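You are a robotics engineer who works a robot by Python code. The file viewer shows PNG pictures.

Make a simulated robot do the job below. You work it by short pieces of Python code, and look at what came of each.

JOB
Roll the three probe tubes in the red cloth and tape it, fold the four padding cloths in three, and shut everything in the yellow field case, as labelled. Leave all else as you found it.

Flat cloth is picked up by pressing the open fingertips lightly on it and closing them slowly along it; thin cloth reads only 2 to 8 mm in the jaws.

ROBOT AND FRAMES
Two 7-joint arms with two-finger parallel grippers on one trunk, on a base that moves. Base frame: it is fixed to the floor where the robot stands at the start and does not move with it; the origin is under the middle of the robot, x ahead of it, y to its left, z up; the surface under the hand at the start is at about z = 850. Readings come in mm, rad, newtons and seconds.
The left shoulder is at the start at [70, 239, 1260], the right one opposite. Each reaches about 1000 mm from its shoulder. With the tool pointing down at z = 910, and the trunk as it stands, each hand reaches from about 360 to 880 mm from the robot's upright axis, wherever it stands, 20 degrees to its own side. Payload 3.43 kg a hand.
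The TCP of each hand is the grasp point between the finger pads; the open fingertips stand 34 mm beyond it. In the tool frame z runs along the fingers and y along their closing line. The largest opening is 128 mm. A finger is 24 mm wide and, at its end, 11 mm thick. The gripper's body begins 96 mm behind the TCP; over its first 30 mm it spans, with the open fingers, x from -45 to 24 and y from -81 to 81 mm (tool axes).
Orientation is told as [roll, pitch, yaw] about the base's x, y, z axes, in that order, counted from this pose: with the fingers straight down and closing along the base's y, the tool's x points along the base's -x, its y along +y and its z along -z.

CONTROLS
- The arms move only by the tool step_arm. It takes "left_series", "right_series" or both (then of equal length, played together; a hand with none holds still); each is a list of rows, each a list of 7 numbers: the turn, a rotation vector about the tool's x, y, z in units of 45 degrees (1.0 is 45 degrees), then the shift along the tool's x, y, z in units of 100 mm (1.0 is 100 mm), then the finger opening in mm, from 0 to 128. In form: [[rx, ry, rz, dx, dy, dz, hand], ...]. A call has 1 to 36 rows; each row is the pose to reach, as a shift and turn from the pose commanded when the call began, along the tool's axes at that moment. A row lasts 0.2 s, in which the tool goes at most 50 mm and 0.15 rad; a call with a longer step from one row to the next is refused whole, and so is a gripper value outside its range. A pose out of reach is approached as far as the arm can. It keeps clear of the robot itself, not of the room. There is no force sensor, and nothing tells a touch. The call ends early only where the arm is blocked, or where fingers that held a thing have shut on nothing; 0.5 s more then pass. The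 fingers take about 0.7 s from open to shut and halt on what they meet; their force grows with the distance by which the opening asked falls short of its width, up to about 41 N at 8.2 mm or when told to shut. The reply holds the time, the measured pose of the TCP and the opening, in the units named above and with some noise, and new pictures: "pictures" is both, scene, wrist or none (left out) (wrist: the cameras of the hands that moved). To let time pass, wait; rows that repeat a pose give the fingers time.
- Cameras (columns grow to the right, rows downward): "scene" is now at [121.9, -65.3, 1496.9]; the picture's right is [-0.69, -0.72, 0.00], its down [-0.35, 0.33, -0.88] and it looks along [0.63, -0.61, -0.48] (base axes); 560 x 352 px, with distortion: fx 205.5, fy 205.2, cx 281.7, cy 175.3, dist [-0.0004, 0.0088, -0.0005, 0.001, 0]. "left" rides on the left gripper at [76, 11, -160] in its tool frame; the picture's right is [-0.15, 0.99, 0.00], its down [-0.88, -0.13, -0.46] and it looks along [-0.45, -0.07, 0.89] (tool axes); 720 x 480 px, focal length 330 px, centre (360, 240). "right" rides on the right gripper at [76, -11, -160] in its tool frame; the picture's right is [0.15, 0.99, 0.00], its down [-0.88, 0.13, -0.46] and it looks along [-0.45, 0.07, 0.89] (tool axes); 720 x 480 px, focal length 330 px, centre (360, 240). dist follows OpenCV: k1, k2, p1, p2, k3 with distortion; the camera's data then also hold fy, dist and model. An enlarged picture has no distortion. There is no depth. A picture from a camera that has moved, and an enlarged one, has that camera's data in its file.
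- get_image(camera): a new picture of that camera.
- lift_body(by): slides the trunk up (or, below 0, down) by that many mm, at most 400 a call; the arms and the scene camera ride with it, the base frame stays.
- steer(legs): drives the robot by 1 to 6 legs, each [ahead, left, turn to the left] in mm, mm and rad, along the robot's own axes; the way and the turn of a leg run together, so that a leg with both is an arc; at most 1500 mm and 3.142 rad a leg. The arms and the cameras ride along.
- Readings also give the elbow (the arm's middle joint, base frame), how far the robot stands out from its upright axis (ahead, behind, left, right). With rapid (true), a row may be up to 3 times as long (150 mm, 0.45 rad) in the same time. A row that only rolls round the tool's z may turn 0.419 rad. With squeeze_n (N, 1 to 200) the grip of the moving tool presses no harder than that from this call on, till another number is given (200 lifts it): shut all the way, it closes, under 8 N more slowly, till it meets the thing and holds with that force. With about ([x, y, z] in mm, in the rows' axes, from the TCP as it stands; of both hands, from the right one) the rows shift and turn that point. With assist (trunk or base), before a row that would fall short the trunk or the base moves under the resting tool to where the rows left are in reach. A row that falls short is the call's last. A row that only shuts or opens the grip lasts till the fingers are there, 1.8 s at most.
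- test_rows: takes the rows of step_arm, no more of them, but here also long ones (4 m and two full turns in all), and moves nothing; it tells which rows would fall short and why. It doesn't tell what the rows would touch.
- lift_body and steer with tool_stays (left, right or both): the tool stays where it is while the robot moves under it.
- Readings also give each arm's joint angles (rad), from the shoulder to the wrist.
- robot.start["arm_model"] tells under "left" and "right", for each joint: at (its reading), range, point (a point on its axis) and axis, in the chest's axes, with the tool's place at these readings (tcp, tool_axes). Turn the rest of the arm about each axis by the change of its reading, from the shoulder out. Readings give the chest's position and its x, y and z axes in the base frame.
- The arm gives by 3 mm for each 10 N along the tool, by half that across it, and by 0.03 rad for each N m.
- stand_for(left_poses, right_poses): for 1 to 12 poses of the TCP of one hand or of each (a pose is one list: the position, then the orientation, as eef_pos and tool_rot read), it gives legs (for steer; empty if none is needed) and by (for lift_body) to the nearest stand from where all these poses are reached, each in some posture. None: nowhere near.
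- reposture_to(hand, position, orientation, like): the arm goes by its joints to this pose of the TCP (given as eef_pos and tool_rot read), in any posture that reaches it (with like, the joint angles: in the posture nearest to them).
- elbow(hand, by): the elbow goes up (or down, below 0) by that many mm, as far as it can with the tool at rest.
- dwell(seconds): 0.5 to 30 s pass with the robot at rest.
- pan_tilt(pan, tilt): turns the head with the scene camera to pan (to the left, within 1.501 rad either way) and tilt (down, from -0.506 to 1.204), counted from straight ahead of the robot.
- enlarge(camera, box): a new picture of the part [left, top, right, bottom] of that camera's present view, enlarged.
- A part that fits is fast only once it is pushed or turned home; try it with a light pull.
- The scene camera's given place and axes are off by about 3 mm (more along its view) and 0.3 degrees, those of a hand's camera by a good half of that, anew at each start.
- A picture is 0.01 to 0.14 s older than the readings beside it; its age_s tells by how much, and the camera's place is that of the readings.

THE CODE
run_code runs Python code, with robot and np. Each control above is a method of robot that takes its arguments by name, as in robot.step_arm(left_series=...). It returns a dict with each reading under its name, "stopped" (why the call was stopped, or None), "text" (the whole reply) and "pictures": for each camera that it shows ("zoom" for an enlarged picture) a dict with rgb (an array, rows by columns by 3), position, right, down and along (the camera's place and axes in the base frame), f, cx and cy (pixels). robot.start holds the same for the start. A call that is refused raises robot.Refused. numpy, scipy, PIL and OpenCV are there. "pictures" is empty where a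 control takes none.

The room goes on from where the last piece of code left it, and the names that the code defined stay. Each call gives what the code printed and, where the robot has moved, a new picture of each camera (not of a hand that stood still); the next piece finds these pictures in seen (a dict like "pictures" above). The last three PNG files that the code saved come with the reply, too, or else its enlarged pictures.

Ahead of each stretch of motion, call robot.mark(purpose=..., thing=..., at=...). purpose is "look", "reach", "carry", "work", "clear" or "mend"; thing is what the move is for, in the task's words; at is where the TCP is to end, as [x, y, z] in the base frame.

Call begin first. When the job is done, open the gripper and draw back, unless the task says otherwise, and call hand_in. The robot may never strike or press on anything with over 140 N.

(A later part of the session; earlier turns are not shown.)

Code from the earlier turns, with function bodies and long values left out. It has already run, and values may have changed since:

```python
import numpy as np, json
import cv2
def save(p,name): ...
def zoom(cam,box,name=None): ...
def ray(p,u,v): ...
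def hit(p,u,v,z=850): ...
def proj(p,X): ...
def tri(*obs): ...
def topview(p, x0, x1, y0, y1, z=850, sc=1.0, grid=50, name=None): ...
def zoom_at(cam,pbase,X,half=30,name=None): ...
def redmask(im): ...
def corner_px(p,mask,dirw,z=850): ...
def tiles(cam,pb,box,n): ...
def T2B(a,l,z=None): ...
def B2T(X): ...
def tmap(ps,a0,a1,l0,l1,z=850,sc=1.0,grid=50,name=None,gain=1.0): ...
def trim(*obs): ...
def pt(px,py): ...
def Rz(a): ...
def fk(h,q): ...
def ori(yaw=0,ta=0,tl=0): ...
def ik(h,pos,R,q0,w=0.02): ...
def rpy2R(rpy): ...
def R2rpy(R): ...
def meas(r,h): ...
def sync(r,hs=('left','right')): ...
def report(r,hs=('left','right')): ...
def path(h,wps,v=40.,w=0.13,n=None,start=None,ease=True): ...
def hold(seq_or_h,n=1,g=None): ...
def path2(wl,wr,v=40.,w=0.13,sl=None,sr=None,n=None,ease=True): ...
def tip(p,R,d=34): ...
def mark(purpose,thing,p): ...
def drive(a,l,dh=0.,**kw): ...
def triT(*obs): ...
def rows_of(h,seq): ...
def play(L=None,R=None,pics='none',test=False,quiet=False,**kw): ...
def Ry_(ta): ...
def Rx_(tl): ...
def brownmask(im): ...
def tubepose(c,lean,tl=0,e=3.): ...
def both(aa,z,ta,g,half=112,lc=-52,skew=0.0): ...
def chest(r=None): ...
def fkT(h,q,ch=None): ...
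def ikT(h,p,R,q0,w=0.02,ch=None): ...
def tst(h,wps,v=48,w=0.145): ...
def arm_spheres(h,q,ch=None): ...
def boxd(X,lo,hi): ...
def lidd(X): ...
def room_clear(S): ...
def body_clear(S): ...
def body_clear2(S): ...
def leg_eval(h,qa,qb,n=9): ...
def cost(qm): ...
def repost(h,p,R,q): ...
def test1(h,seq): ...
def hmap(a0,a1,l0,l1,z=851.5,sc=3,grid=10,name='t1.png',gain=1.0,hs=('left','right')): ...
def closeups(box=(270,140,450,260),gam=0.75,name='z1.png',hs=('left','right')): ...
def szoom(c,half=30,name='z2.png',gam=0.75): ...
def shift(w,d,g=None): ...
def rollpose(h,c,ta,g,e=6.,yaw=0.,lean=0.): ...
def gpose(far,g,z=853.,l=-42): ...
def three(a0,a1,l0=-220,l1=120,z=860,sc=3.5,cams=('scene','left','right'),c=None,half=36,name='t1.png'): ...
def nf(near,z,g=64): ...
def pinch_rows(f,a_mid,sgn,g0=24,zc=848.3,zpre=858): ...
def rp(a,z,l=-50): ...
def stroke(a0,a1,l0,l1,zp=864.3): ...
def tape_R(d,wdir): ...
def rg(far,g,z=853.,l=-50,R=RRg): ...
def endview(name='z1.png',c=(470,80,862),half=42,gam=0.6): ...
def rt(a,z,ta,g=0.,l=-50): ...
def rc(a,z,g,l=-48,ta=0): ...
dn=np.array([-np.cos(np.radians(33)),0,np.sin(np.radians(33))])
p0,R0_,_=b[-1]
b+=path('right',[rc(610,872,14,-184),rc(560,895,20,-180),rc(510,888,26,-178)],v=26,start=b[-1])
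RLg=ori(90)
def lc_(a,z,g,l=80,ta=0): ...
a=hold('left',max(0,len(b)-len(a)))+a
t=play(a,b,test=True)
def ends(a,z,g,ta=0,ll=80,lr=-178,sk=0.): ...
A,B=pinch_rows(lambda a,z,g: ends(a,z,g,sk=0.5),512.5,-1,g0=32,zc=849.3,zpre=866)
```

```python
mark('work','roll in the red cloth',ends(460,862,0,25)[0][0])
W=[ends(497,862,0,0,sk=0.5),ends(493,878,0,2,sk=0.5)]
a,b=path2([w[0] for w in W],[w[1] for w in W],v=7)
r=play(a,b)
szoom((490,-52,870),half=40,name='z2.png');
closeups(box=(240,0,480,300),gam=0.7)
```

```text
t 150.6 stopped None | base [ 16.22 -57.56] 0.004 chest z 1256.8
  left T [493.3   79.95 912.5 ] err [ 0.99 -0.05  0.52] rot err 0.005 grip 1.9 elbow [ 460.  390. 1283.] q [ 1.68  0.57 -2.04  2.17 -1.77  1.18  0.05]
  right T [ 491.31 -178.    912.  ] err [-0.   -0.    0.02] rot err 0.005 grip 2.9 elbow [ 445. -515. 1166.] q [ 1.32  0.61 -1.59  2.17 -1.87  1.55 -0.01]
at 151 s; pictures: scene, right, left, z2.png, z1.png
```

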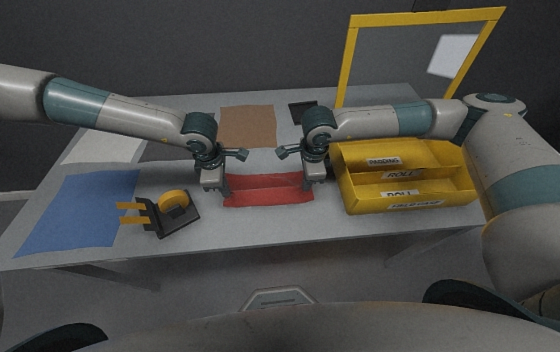

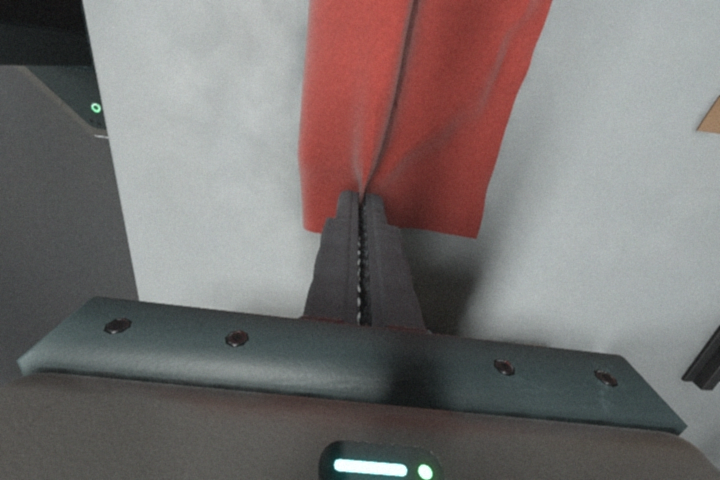

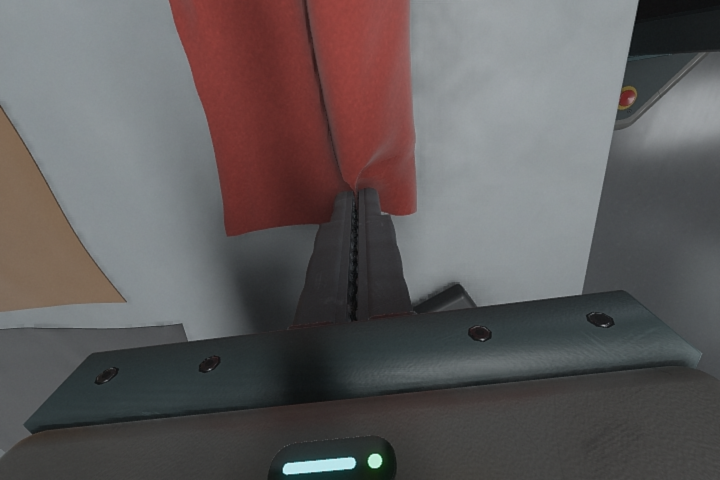

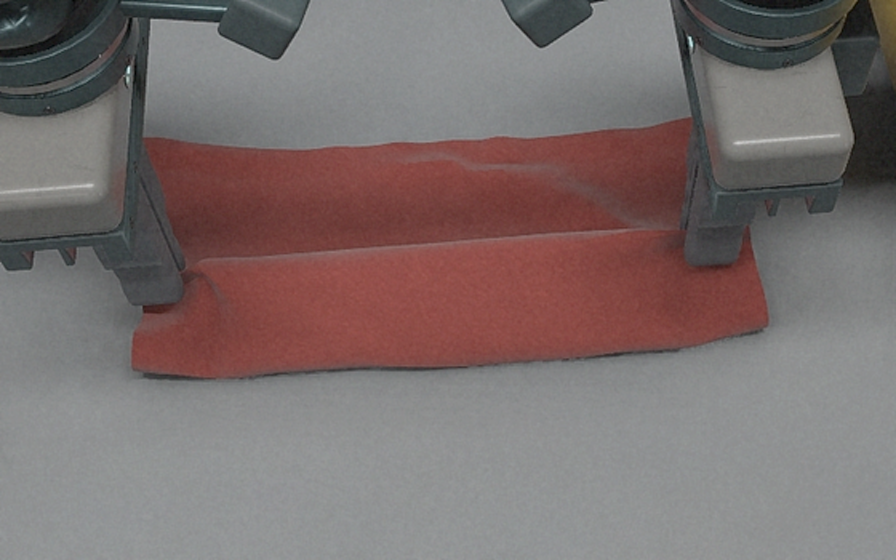

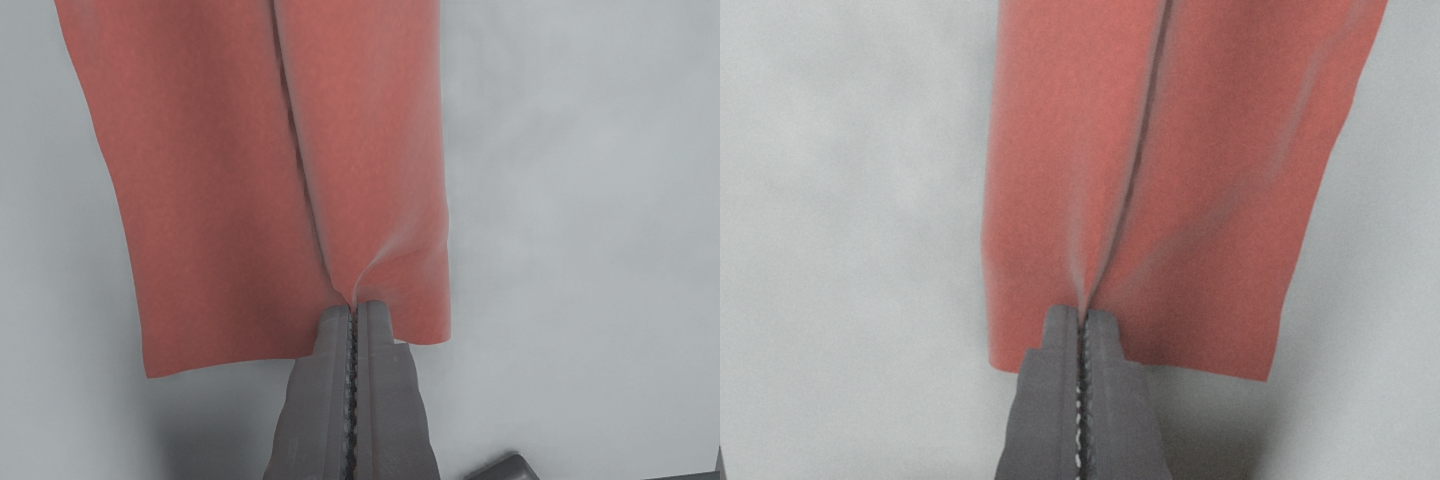

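```python
P=three(430,600,z=875,sc=2.5,half=42)
```

```text
scene [ 144.1   -63.28 1457.  ]
left [ 477.34    3.95 1071.5 ]
right [ 473.89 -101.65 1071.6 ]
at 151 s; pictures: t1.png
```

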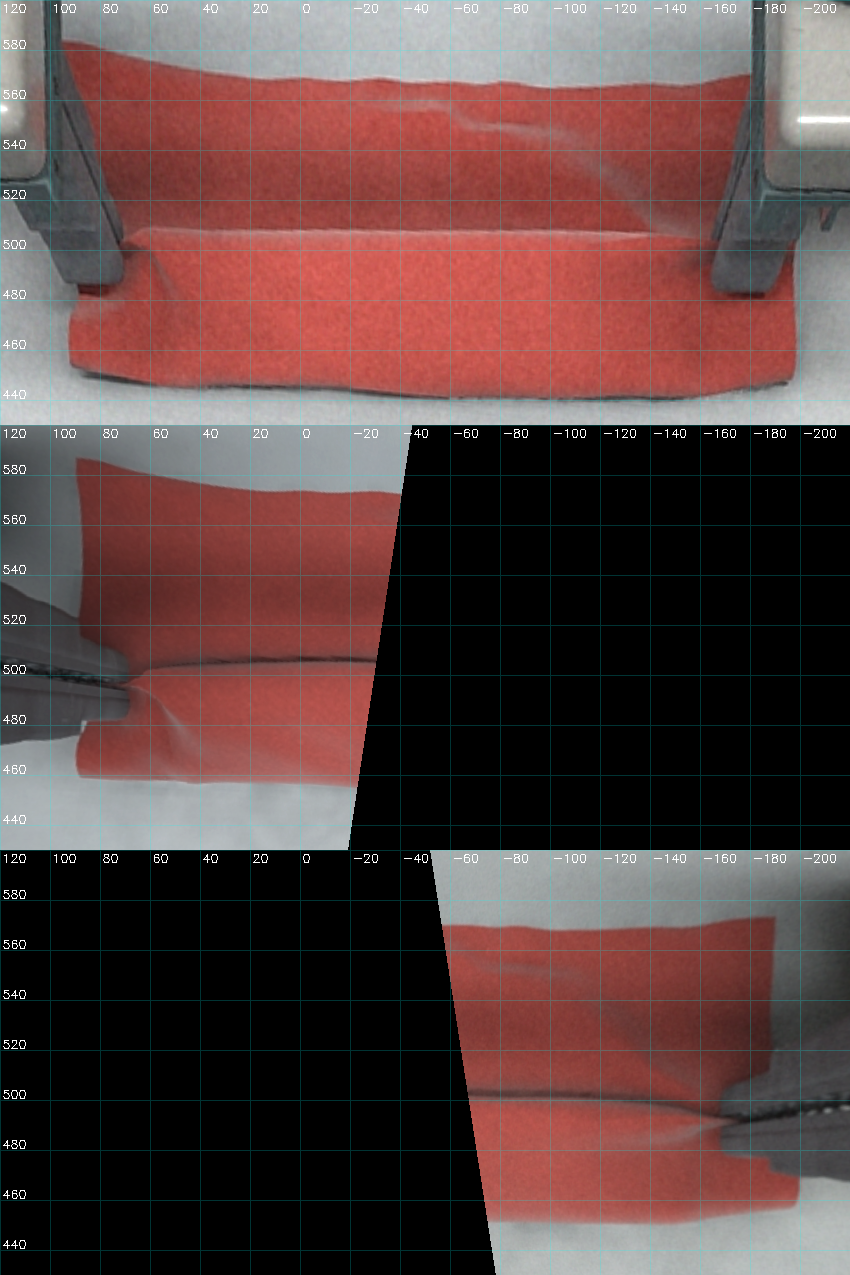

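```python
W=[ends(491,888,0,4,sk=0.5),ends(490,898,0,6,sk=0.5)]
a,b=path2([w[0] for w in W],[w[1] for w in W],v=6)
r=play(a,b)
szoom((490,-52,870),half=40,name='z2.png');
P=three(430,600,z=860,sc=2.5,half=42)
```

```text
t 151.7 stopped None | base [ 16.22 -57.56] 0.004 chest z 1258.5
  left T [487.89  79.96 931.7 ] err [ 0.94 -0.04 -0.11] rot err 0.006 grip 1.9 elbow [ 458.  393. 1296.] q [ 1.71  0.57 -2.03  2.24 -1.83  1.21  0.14]
  right T [ 486.2  -178.32  931.2 ] err [ 0.26 -0.32 -0.61] rot err 0.003 grip 2.9 elbow [ 447. -516. 1178.] q [ 1.35  0.62 -1.6   2.24 -1.91  1.57  0.06]
scene [ 144.1   -63.28 1458.8 ]
left [ 461.      3.65 1089.2 ]
right [ 457.7  -101.39 1089.  ]
at 153 s; pictures: scene, right, left, z2.png, t1.png
```

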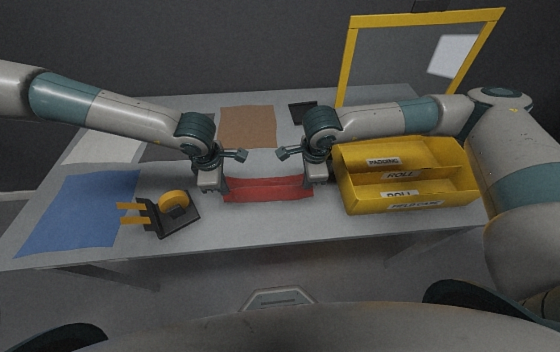

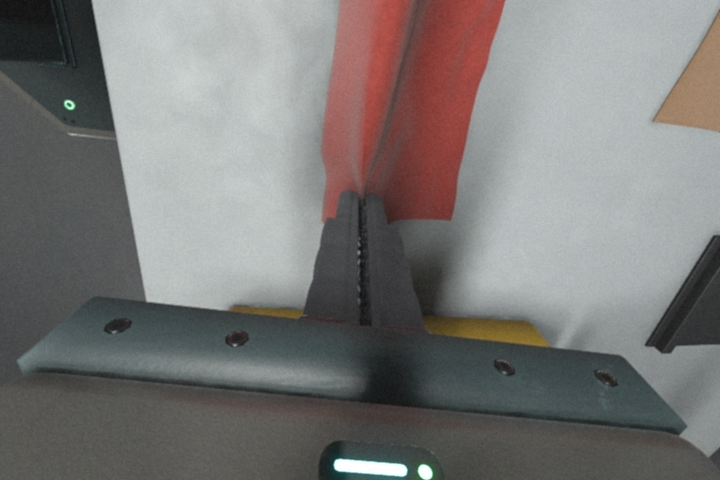

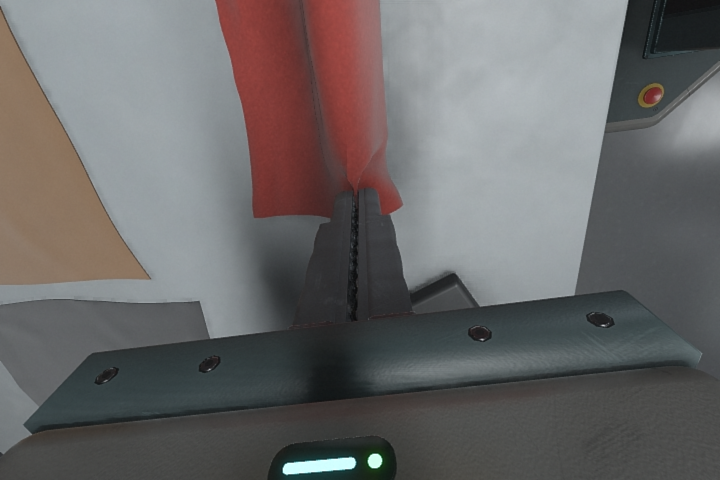

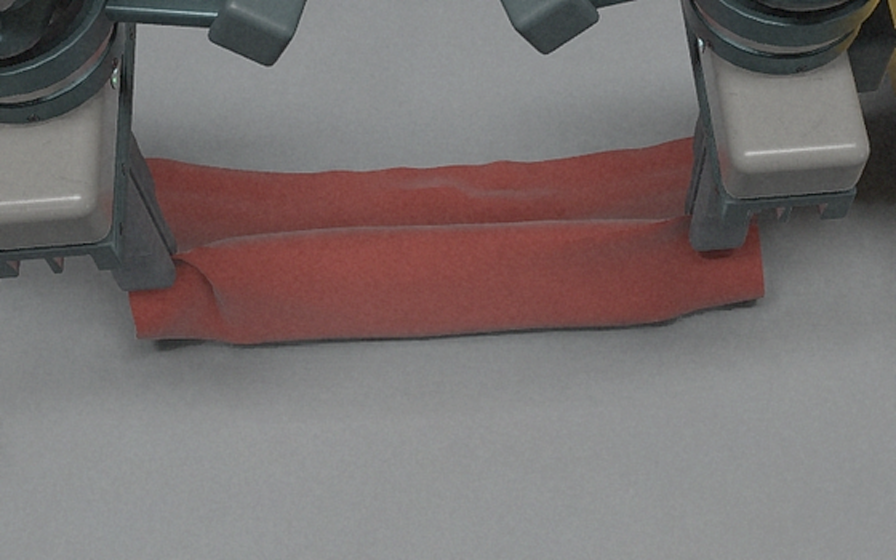

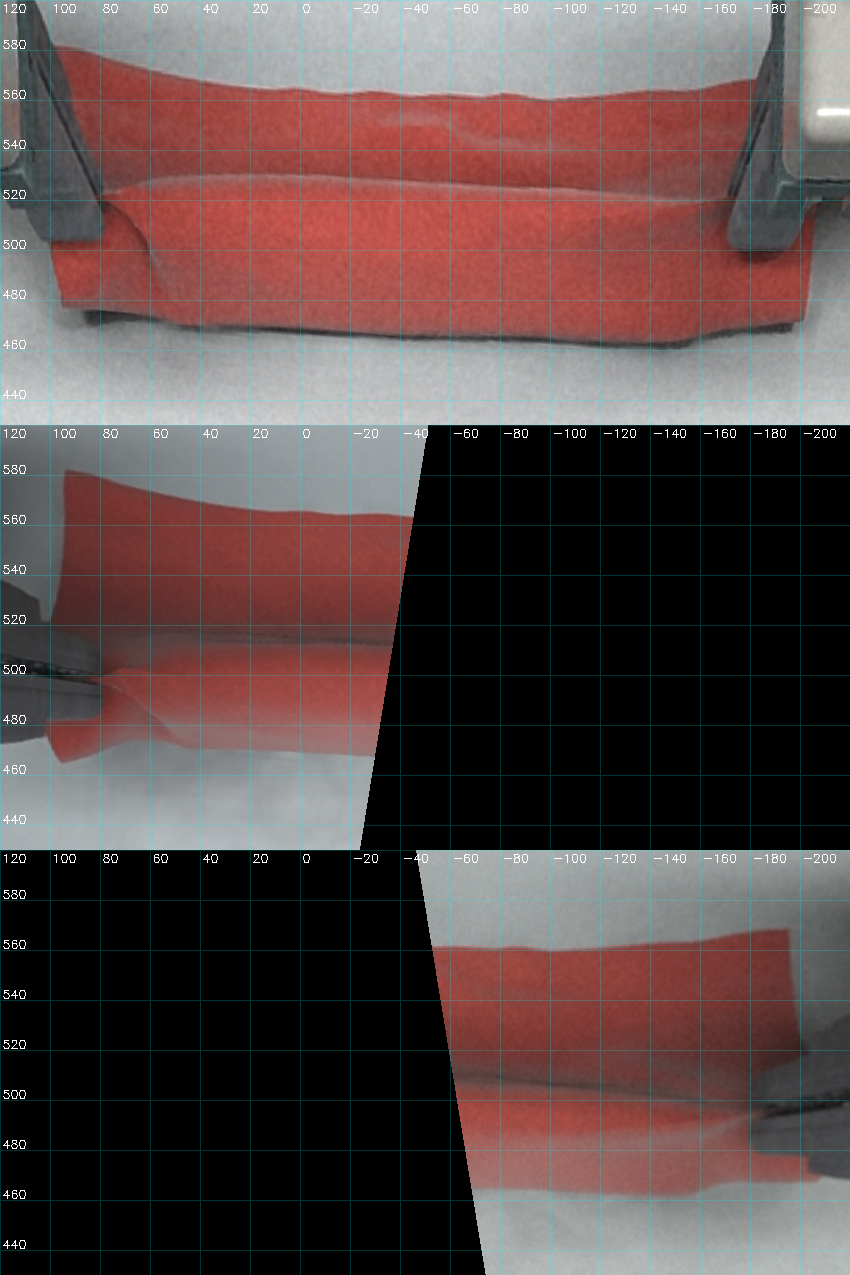

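```python
W=[ends(494,907,0,8,sk=2),ends(478,906,0,12,sk=2.5),ends(456,896,0,18,sk=2.5),ends(441,880,0,22,sk=2.5),ends(435,866,0,24,sk=2.5)]
a,b=path2([w[0] for w in W],[w[1] for w in W],v=7)
t=play(a,b,test=True)
if 'every row' in t['text']:
    r=play(a,b)
    szoom((470,-52,870),half=42,name='z2.png');
    P=three(400,570,z=860,sc=2.5,half=42)
```

```text
16 rows: left hand would fall short: row 12, 13, 14, 15, 16 (row 12: joint 4 at its end (1 is at the shoulder); short by 3.0 mm and 0.017 rad; the last pose is in reach with the trunk moved by 50.0 mm; with assist the robot looks for a place from which the rows are in reach)
right hand would fall short: row 12, 13, 14, 15, 16 (row 12: joint 4 at its end (1 is at the shoulder); short by 6.0 mm and 0.017 rad; the last pose is in reach with the trunk moved by 50.0 mm; with assist the robot looks for a place from which the rows are in reach)
at 153 s; pictures: scene
```

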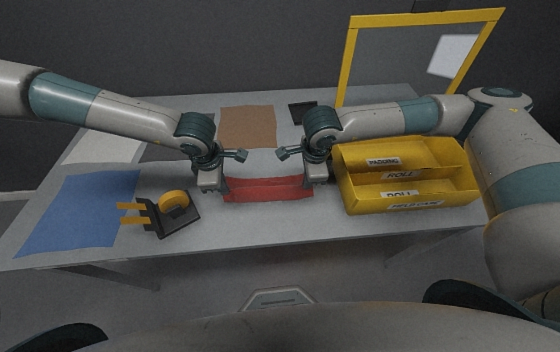

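```python
W=[ends(498,908,0,7,sk=2),ends(506,912,0,9,sk=2),ends(492,905,0,13,sk=2.5),ends(470,895,0,17,sk=2.5),ends(456,880,0,20,sk=2.5),ends(450,866,0,21,sk=2.5)]
a,b=path2([w[0] for w in W],[w[1] for w in W],v=7)
t=play(a,b,test=True)
if 'every row' in t['text']:
    r=play(a,b)
    szoom((480,-52,870),half=42,name='z2.png');
    P=three(410,580,z=860,sc=2.5,half=42)
```

```text
17 rows: every row is in reach
t 156.4 stopped None | base [ 16.22 -57.56] 0.004 chest z 1258.6
  left T [441.13  79.83 898.7 ] err [ 0.81 -0.17  0.96] rot err 0.007 grip 1.9 elbow [ 469.  374. 1243.] q [ 1.57  0.52 -2.13  2.49 -2.36  1.42  0.55]
  right T [ 435.11 -177.82  897.8 ] err [-0.21  0.18  0.06] rot err 0.003 grip 2.9 elbow [ 441. -502. 1129.] q [ 1.23  0.58 -1.74  2.49 -2.37  1.72  0.34]
scene [ 143.59  -63.33 1458.9 ]
left [ 374.36    4.41 1044.2 ]
right [ 366.61 -101.07 1043.  ]
at 156 s; pictures: scene, right, left, z2.png, t1.png
```

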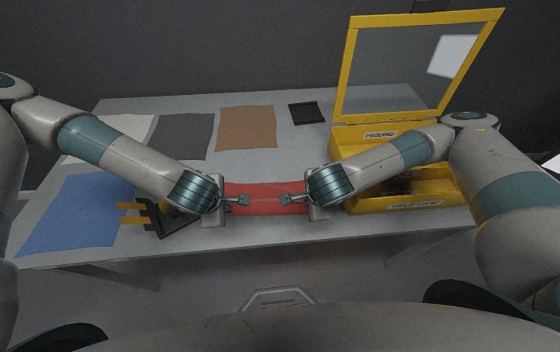

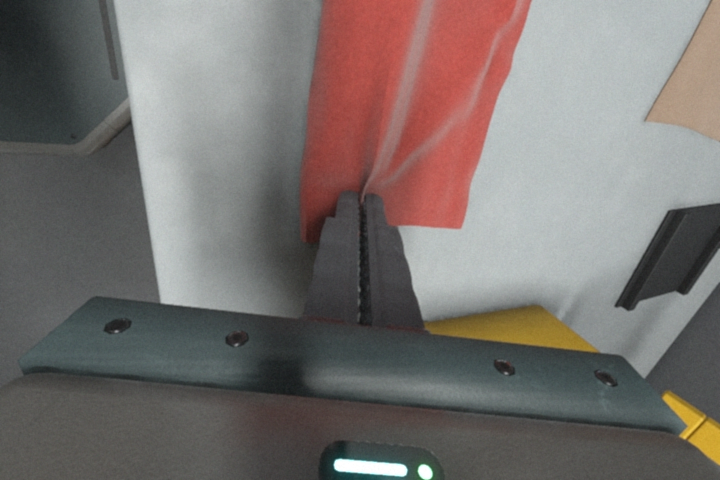

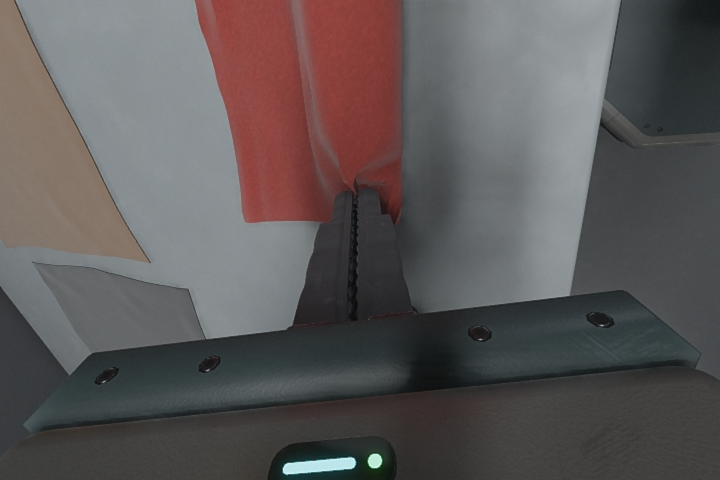

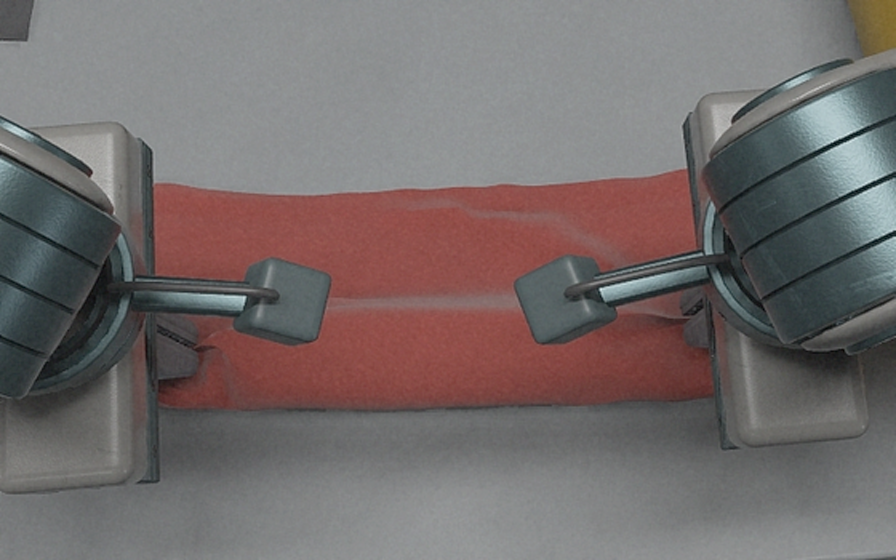

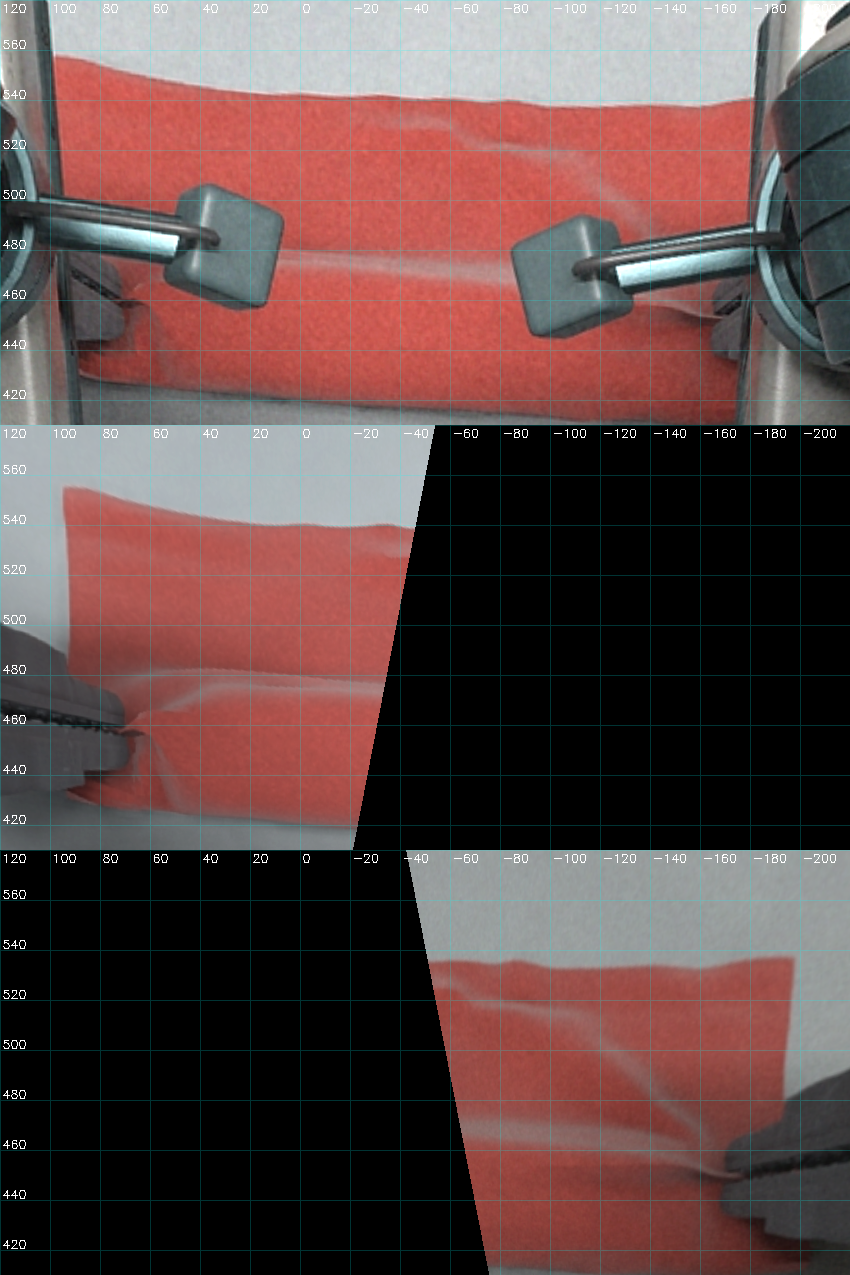

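```python
r=drive(-85,-55,tool_stays='both')
W=[ends(462,885,0,21,sk=2),ends(490,912,0,24,sk=1.5),ends(518,926,0,28,sk=1)]
a,b=path2([w[0] for w in W],[w[1] for w in W],v=10)
t=play(a,b,test=True)
if 'every row' in t['text']:
    r=play(a,b)
    szoom((500,-52,890),half=40,name='z2.png');
    closeups(box=(240,0,480,300),gam=0.7)
```

```text
t 159.3 stopped None | base [-88.34 -54.12] 0.005 chest z 1258.5
  left T [440.69  79.18 898.2 ] err [0. 0. 0.] rot err 0.0 grip 1.9 elbow [ 363.  385. 1266.] q [ 1.63  0.55 -2.1   2.22 -2.23  1.23  0.29]
  right T [ 434.53 -177.98  898.  ] err [0. 0. 0.] rot err 0.0 grip 2.9 elbow [ 341. -513. 1160.] q [ 1.31  0.62 -1.7   2.23 -2.28  1.52  0.1 ]
10 rows: every row is in reach
t 161.9 stopped None | base [-88.34 -54.12] 0.005 chest z 1258.4
  left T [502.79  79.85 955.8 ] err [-0.25 -0.15 -0.22] rot err 0.004 grip 1.9 elbow [ 359.  388. 1303.] q [ 1.73  0.56 -2.06  2.16 -2.21  1.22  0.22]
  right T [ 500.57 -178.38  955.9 ] err [-0.47 -0.38 -0.12] rot err 0.004 grip 2.9 elbow [ 348. -514. 1194.] q [ 1.4   0.62 -1.64  2.16 -2.27  1.51  0.02]
at 162 s; pictures: scene, right, left, z2.png, z1.png
```

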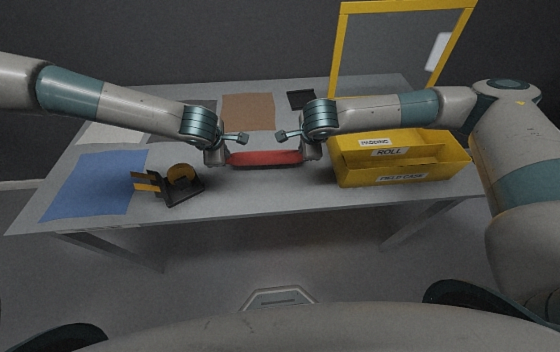

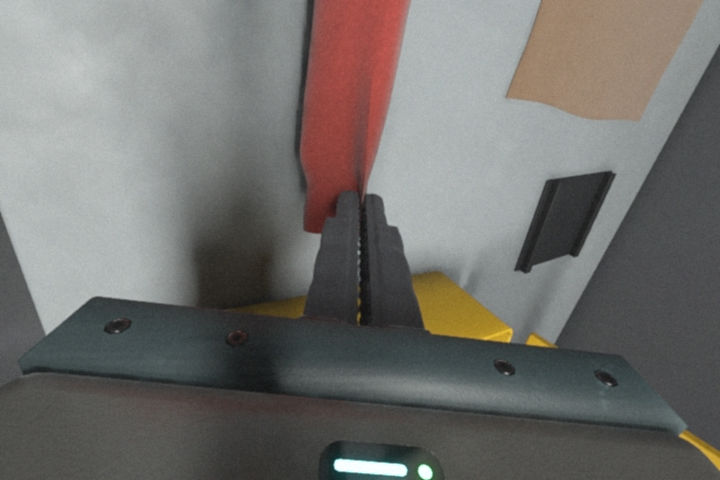

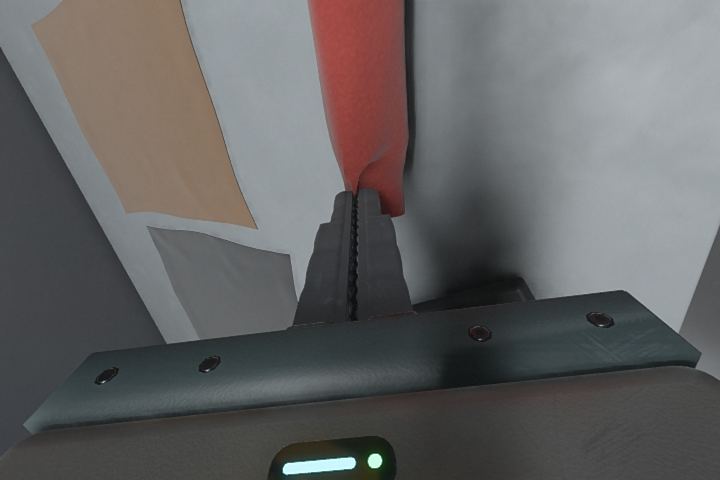

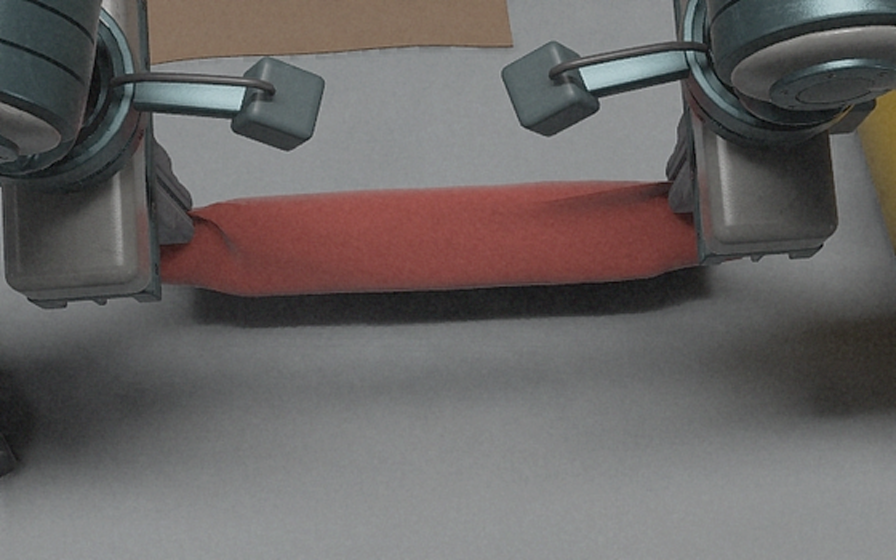

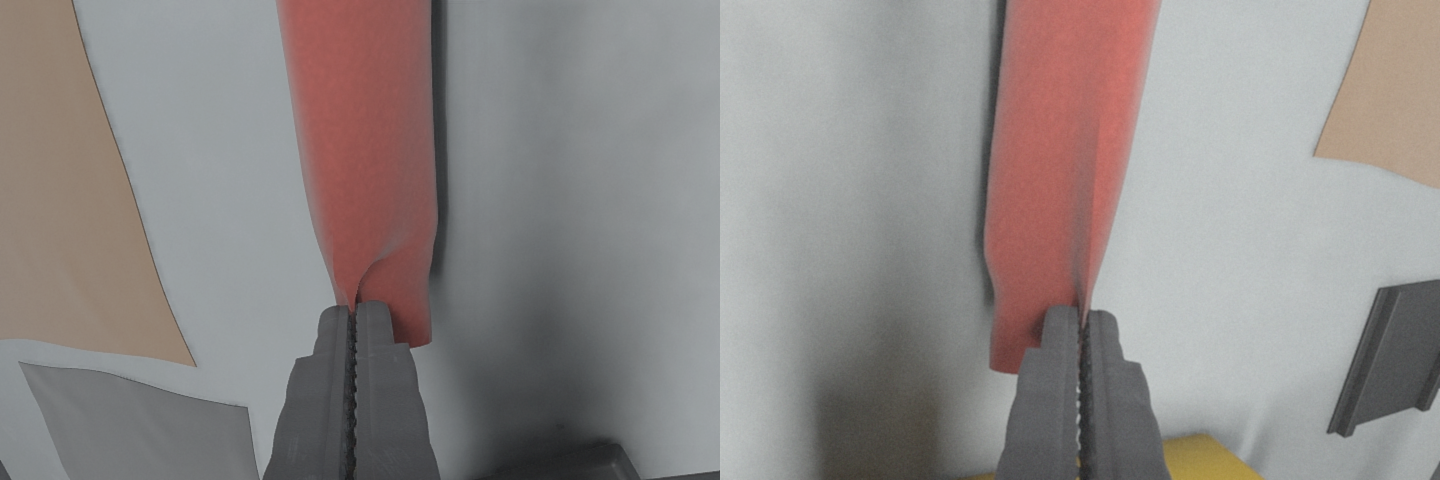

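```python
def silhouette(p,l,z0=880,mask=None,arange=(380,640)):
    """angles (a-z plane) of the red outline at lateral place l; returns camera (a,z) and near/far a at z0"""
    aa=np.arange(*arange,0.5); X=np.array([T2B(a,l,z0) for a in aa]); uv=proj(p,X)-0.5
    h,w=p['rgb'].shape[:2]; ok=(uv[:,0]>=0)&(uv[:,0]<w-1)&(uv[:,1]>=0)&(uv[:,1]<h-1)
    m=(mask or redmask)(cv2.GaussianBlur(p['rgb'],(0,0),0.8)); v=np.zeros(len(aa),bool); v[ok]=m[np.round(uv[ok,1]).astype(int),np.round(uv[ok,0]).astype(int)]
    c=B2T(p['position']); return c[[0,2]],(aa[v].min(),aa[v].max()) if v.any() else None
def redmask2(im):
    im=im.astype(float); return (im[...,0]>1.25*im[...,1])&(im[...,0]>1.25*im[...,2])&(im[...,0]>40)&(im[...,1]<1.17*im[...,2])
ps_=robot.get_image(camera='scene')['pictures']['scene']; qs=zoom_at('scene',ps_,T2B(500,-52,890),half=40)
pl=robot.get_image(camera='left')['pictures']['left']; pr=robot.get_image(camera='right')['pictures']['right']
for l,p in ((0,qs),(0,pl),(-100,qs),(-100,pr)): print(l,silhouette(p,l,mask=redmask2))
```

```text
0 (array([  42.84, 1458.6 ]), (np.float64(504.5), np.float64(573.0)))
0 (array([ 417.55, 1091.2 ]), (np.float64(500.5), np.float64(561.5)))
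-100 (array([  42.84, 1458.6 ]), (np.float64(500.0), np.float64(570.5)))
-100 (array([ 414.61, 1091.9 ]), (np.float64(492.5), np.float64(554.5)))
at 162 s; pictures: 429_zoom.png
```

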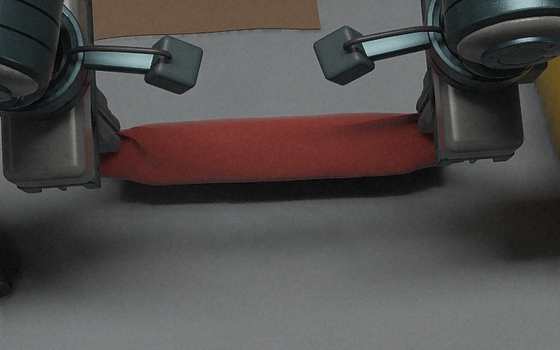

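```python
W=[ends(522,918,0,45,sk=1),ends(524,903,0,60,sk=1)]
a,b=path2([w[0] for w in W],[w[1] for w in W],v=10,w=0.1)
W2=W+[ends(490,885,0,60,sk=1),ends(474,868,0,60,sk=1)]
t=play(*path2([w[0] for w in W2],[w[1] for w in W2],v=10,w=0.1),test=True)
def sils(ls=(0,-100),c=(500,-52,880)):
    ps_=robot.get_image(camera='scene')['pictures']['scene']; qs=zoom_at('scene',ps_,T2B(*c),half=40)
    pl=robot.get_image(camera='left')['pictures']['left']; pr=robot.get_image(camera='right')['pictures']['right']
    for l,ph in zip(ls,(pl,pr)):
        (c1,s1),(c2,s2)=silhouette(qs,l,mask=redmask2),silhouette(ph,l,mask=redmask2)
        for k in (0,1):
            m1=(s1[k]-2-c1[0])/(880-c1[1]); m2=(s2[k]-c2[0])/(880-c2[1]); dz=(s2[k]-s1[k]+2)/(m1-m2)
            print(l,'near' if k==0 else 'far','scene',s1[k],round(m1,2),'hand',s2[k],round(m2,2),'->',round(s2[k]+m2*dz,1),round(880+dz,1))
if 'every row' in t['text']:
    r=play(a,b); sils()
    szoom((500,-52,890),half=40,name='z2.png');
    closeups(box=(240,0,480,300),gam=0.7)
```

```text
13 rows: left hand would fall short: row 6, 7, 8, 9, 10, 11, 12, 13 (row 6: joint 3, 5 at its end (1 is at the shoulder); short by 6.0 mm and 0.07 rad; another posture of the arm reaches the last pose; with assist the robot looks for a place from which the rows are in reach)
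right hand would fall short: row 6, 7, 8, 9, 10, 11, 12, 13 (row 6: joint 3, 5 at its end (1 is at the shoulder); short by 4.0 mm and 0.052 rad; another posture of the arm reaches the last pose; with assist the robot looks for a place from which the rows are in reach)
at 162 s; pictures: scene
```

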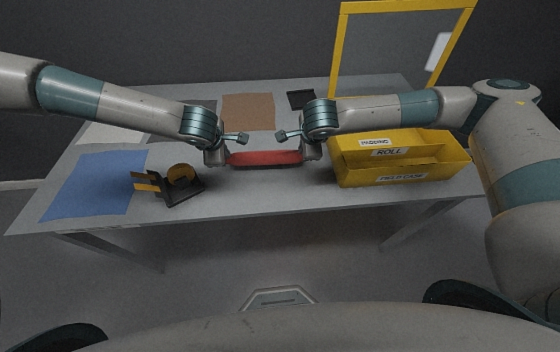

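```python
r=robot.lift_body(by=-80,tool_stays='both'); sync(r); report(r)
W=[ends(522,918,0,45,sk=1),ends(524,903,0,60,sk=1)]
a,b=path2([w[0] for w in W],[w[1] for w in W],v=10,w=0.1)
W2=W+[ends(490,885,0,60,sk=1),ends(474,868,0,60,sk=1)]
t=play(*path2([w[0] for w in W2],[w[1] for w in W2],v=10,w=0.1),test=True)
if 'every row' in t['text']:
    r=play(a,b); sils()
    szoom((500,-52,890),half=40,name='z2.png');
    closeups(box=(240,0,480,300),gam=0.7)
```

```text
t 163.8 stopped None | base [-88.34 -54.12] 0.005 chest z 1178.6
  left T [503.08  79.93 956.4 ] err [0. 0. 0.] rot err 0.0 grip 1.9 elbow [ 344.  395. 1280.] q [ 1.88  0.58 -1.99  2.19 -2.02  1.25  0.14]
  right T [ 500.94 -177.85  956.6 ] err [0. 0. 0.] rot err 0.0 grip 2.9 elbow [ 353. -515. 1166.] q [ 1.53  0.62 -1.56  2.19 -2.09  1.58 -0.  ]
13 rows: every row is in reach
t 166.0 stopped None | base [-88.31 -54.22] 0.005 chest z 1177.5
  left T [495.44  79.73 919.3 ] err [-0.11 -0.27 -0.7 ] rot err 0.006 grip 1.9 elbow [ 382.  328. 1250.] q [ 1.81  0.39 -2.37  2.4  -2.86  1.59  0.77]
  right T [ 493.94 -178.08  919.5 ] err [ 0.38 -0.08 -0.5 ] rot err 0.007 grip 2.6 elbow [ 386. -444. 1222.] q [ 1.73  0.42 -2.27  2.4  -2.85  1.66  0.68]
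0 near scene 490.0 -0.9 hand 483.5 -1.19 -> 501.6 864.8
0 far scene 559.0 -1.03 hand 585.0 -2.11 -> 530.1 906.0
-100 near scene 487.5 -0.89 hand 479.0 -1.18 -> 505.6 857.5
-100 far scene 557.5 -1.03 hand 582.5 -2.12 -> 530.0 904.7
at 166 s; pictures: scene, right, left, z2.png, z1.png
```

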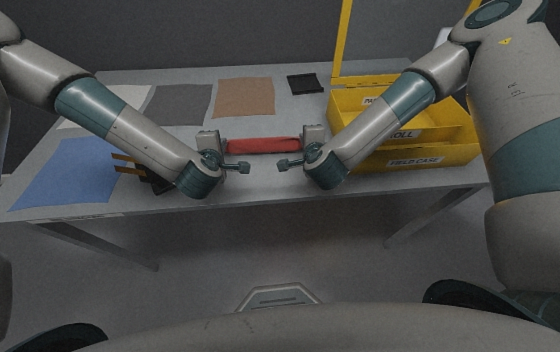

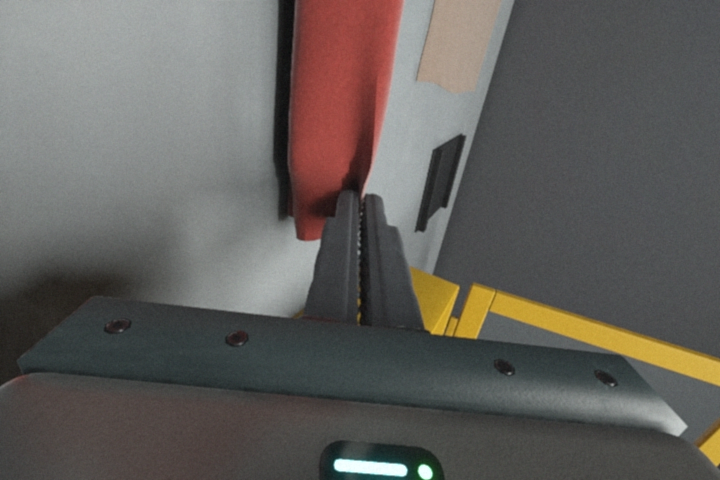

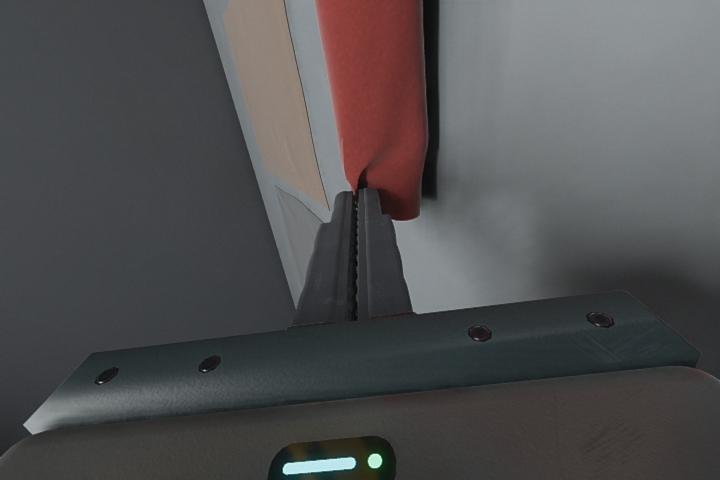

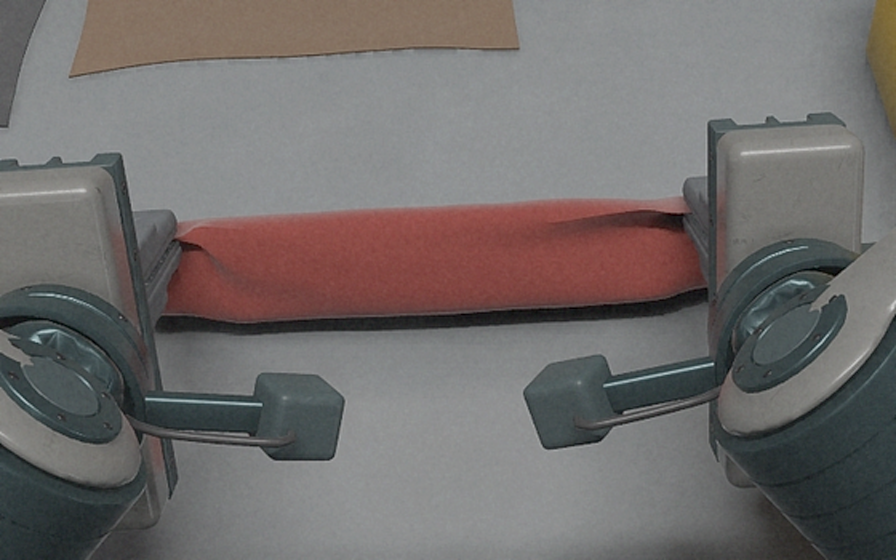

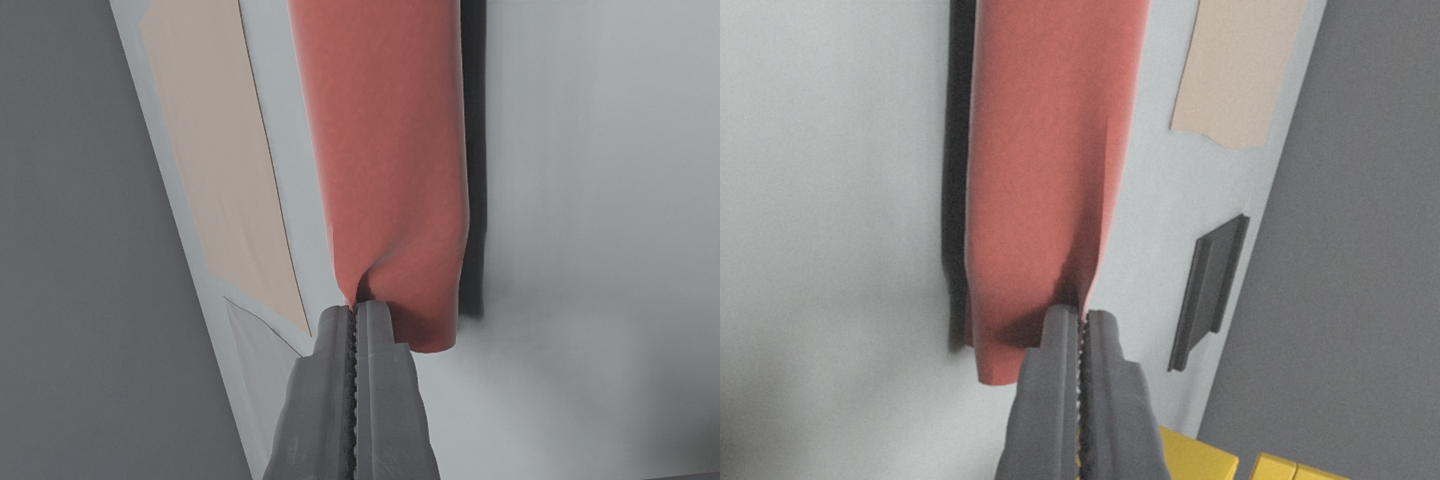

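```python
W=[ends(520,896,0,60,sk=1),ends(506,897.5,0,60,sk=1),ends(490,895,0,60,sk=1),ends(474,888,0,60,sk=1)]
a,b=path2([w[0] for w in W],[w[1] for w in W],v=6,w=0.1)
r=play(a,b); sils(c=(490,-52,875))
szoom((490,-52,880),half=40,name='z2.png');
closeups(box=(240,0,480,300),gam=0.7)
```

```text
t 168.8 stopped None | base [-88.34 -54.12] 0.005 chest z 1179.2
  left T [445.24  80.37 905.1 ] err [-0.32  0.37  0.1 ] rot err 0.006 grip 1.9 elbow [ 398.  261. 1263.] q [ 1.83  0.22 -2.54  2.5  -2.86  1.72  1.03]
  right T [ 443.74 -177.85  904.2 ] err [ 0.19  0.15 -0.8 ] rot err 0.007 grip 2.6 elbow [ 402. -387. 1231.] q [ 1.75  0.27 -2.43  2.5  -2.85  1.79  0.92]
0 near scene 433.5 -0.78 hand 420.0 -1.23 -> 451.3 854.6
0 far scene 525.5 -0.96 hand 505.5 -2.12 -> 538.5 864.5
-100 near scene 431.5 -0.78 hand 416.0 -1.23 -> 452.3 850.6
-100 far scene 517.0 -0.95 hand 500.0 -2.13 -> 527.1 867.3
at 169 s; pictures: scene, right, left, z2.png, z1.png
```

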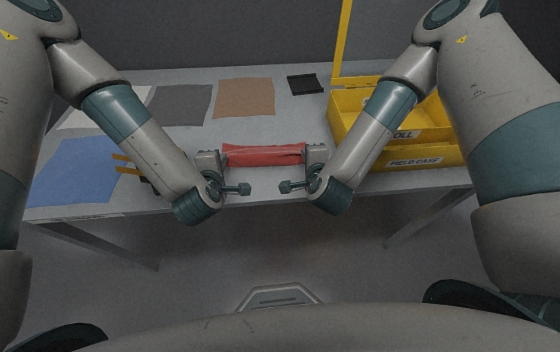

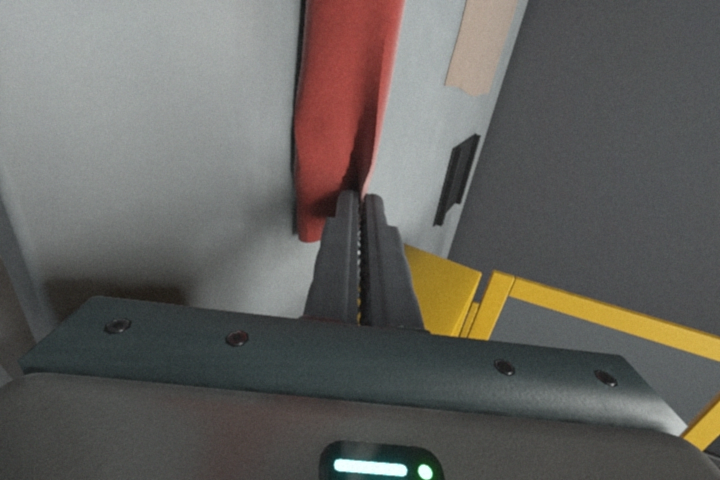

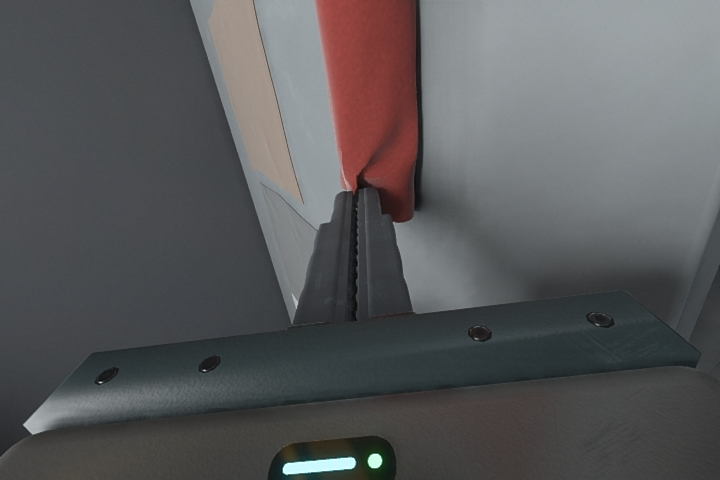

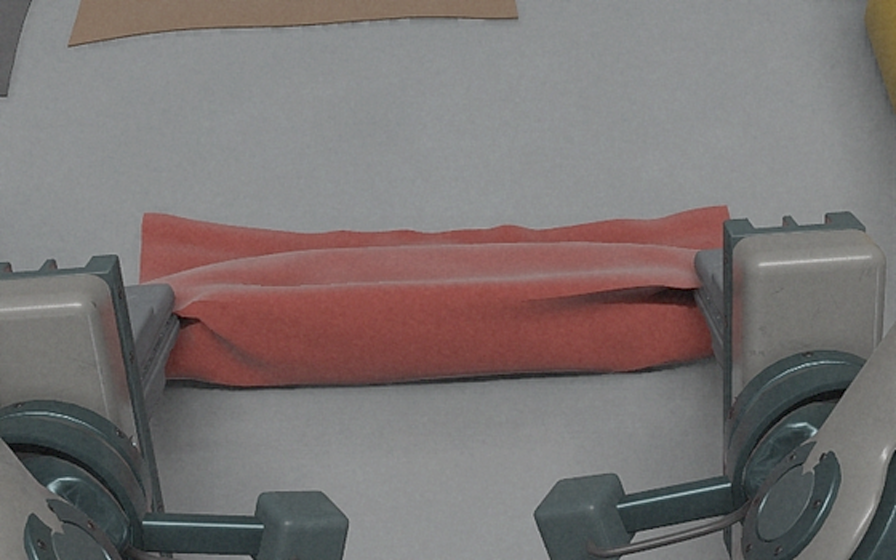

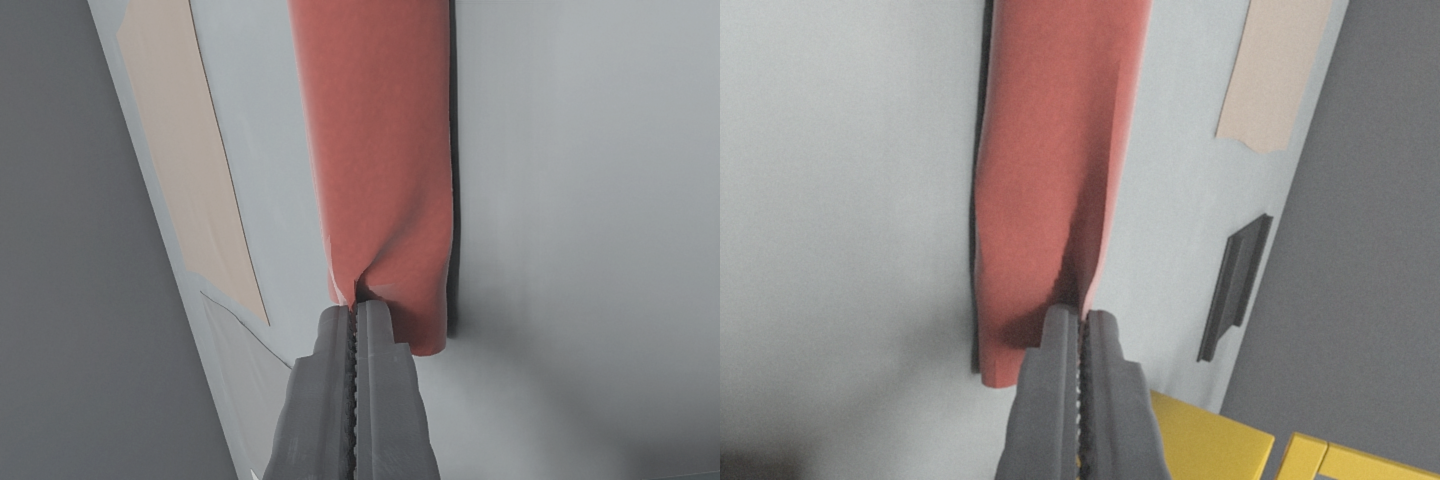

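```python
W=[ends(462,915,0,42,sk=1),ends(436,944,0,15,sk=0.5)]
W2=[ends(446,930,0,0),ends(466,908,0,-18),ends(492,882,0,-36),ends(514,864,0,-45)]
t=play(*path2([w[0] for w in W+W2],[w[1] for w in W+W2],v=12,w=0.11),test=True)
q,ep,er,pts=ikT('right',W2[-1][1][0],W2[-1][1][1],[1.7,0.3,-2.0,1.0,-1.2,1.8,-0.6]); print(q,ep,room_clear(arm_spheres('right',q)[0]))
if 'every row' in t['text']:
    mark('work','roll in the red cloth',W2[-1][0][0])
    WW=W+W2[:2]
    r=play(*path2([w[0] for w in WW],[w[1] for w in WW],v=12,w=0.11))
    szoom((450,-52,880),half=42,name='z2.png');
    closeups(box=(240,0,480,300),gam=0.7)
```

```text
22 rows: every row is in reach
[ 1.48  0.15 -1.85  0.72 -0.98  1.99 -0.98] 0.022867601669626477 64.08318549087889
t 172.4 stopped None | base [-88.34 -54.12] 0.005 chest z 1177.9
  left T [476.1   79.72 940.  ] err [-0.4  -0.28 -0.34] rot err 0.006 grip 1.9 elbow [ 368.  348. 1278.] q [ 1.86  0.45 -2.05  1.66 -1.04  1.36 -0.56]
  right T [ 475.87 -177.83  940.  ] err [-0.63  0.17 -0.34] rot err 0.004 grip 2.6 elbow [ 373. -452. 1271.] q [ 1.84  0.45 -2.01  1.66 -1.06  1.39 -0.52]
at 172 s; pictures: scene, right, left, z2.png, z1.png
```

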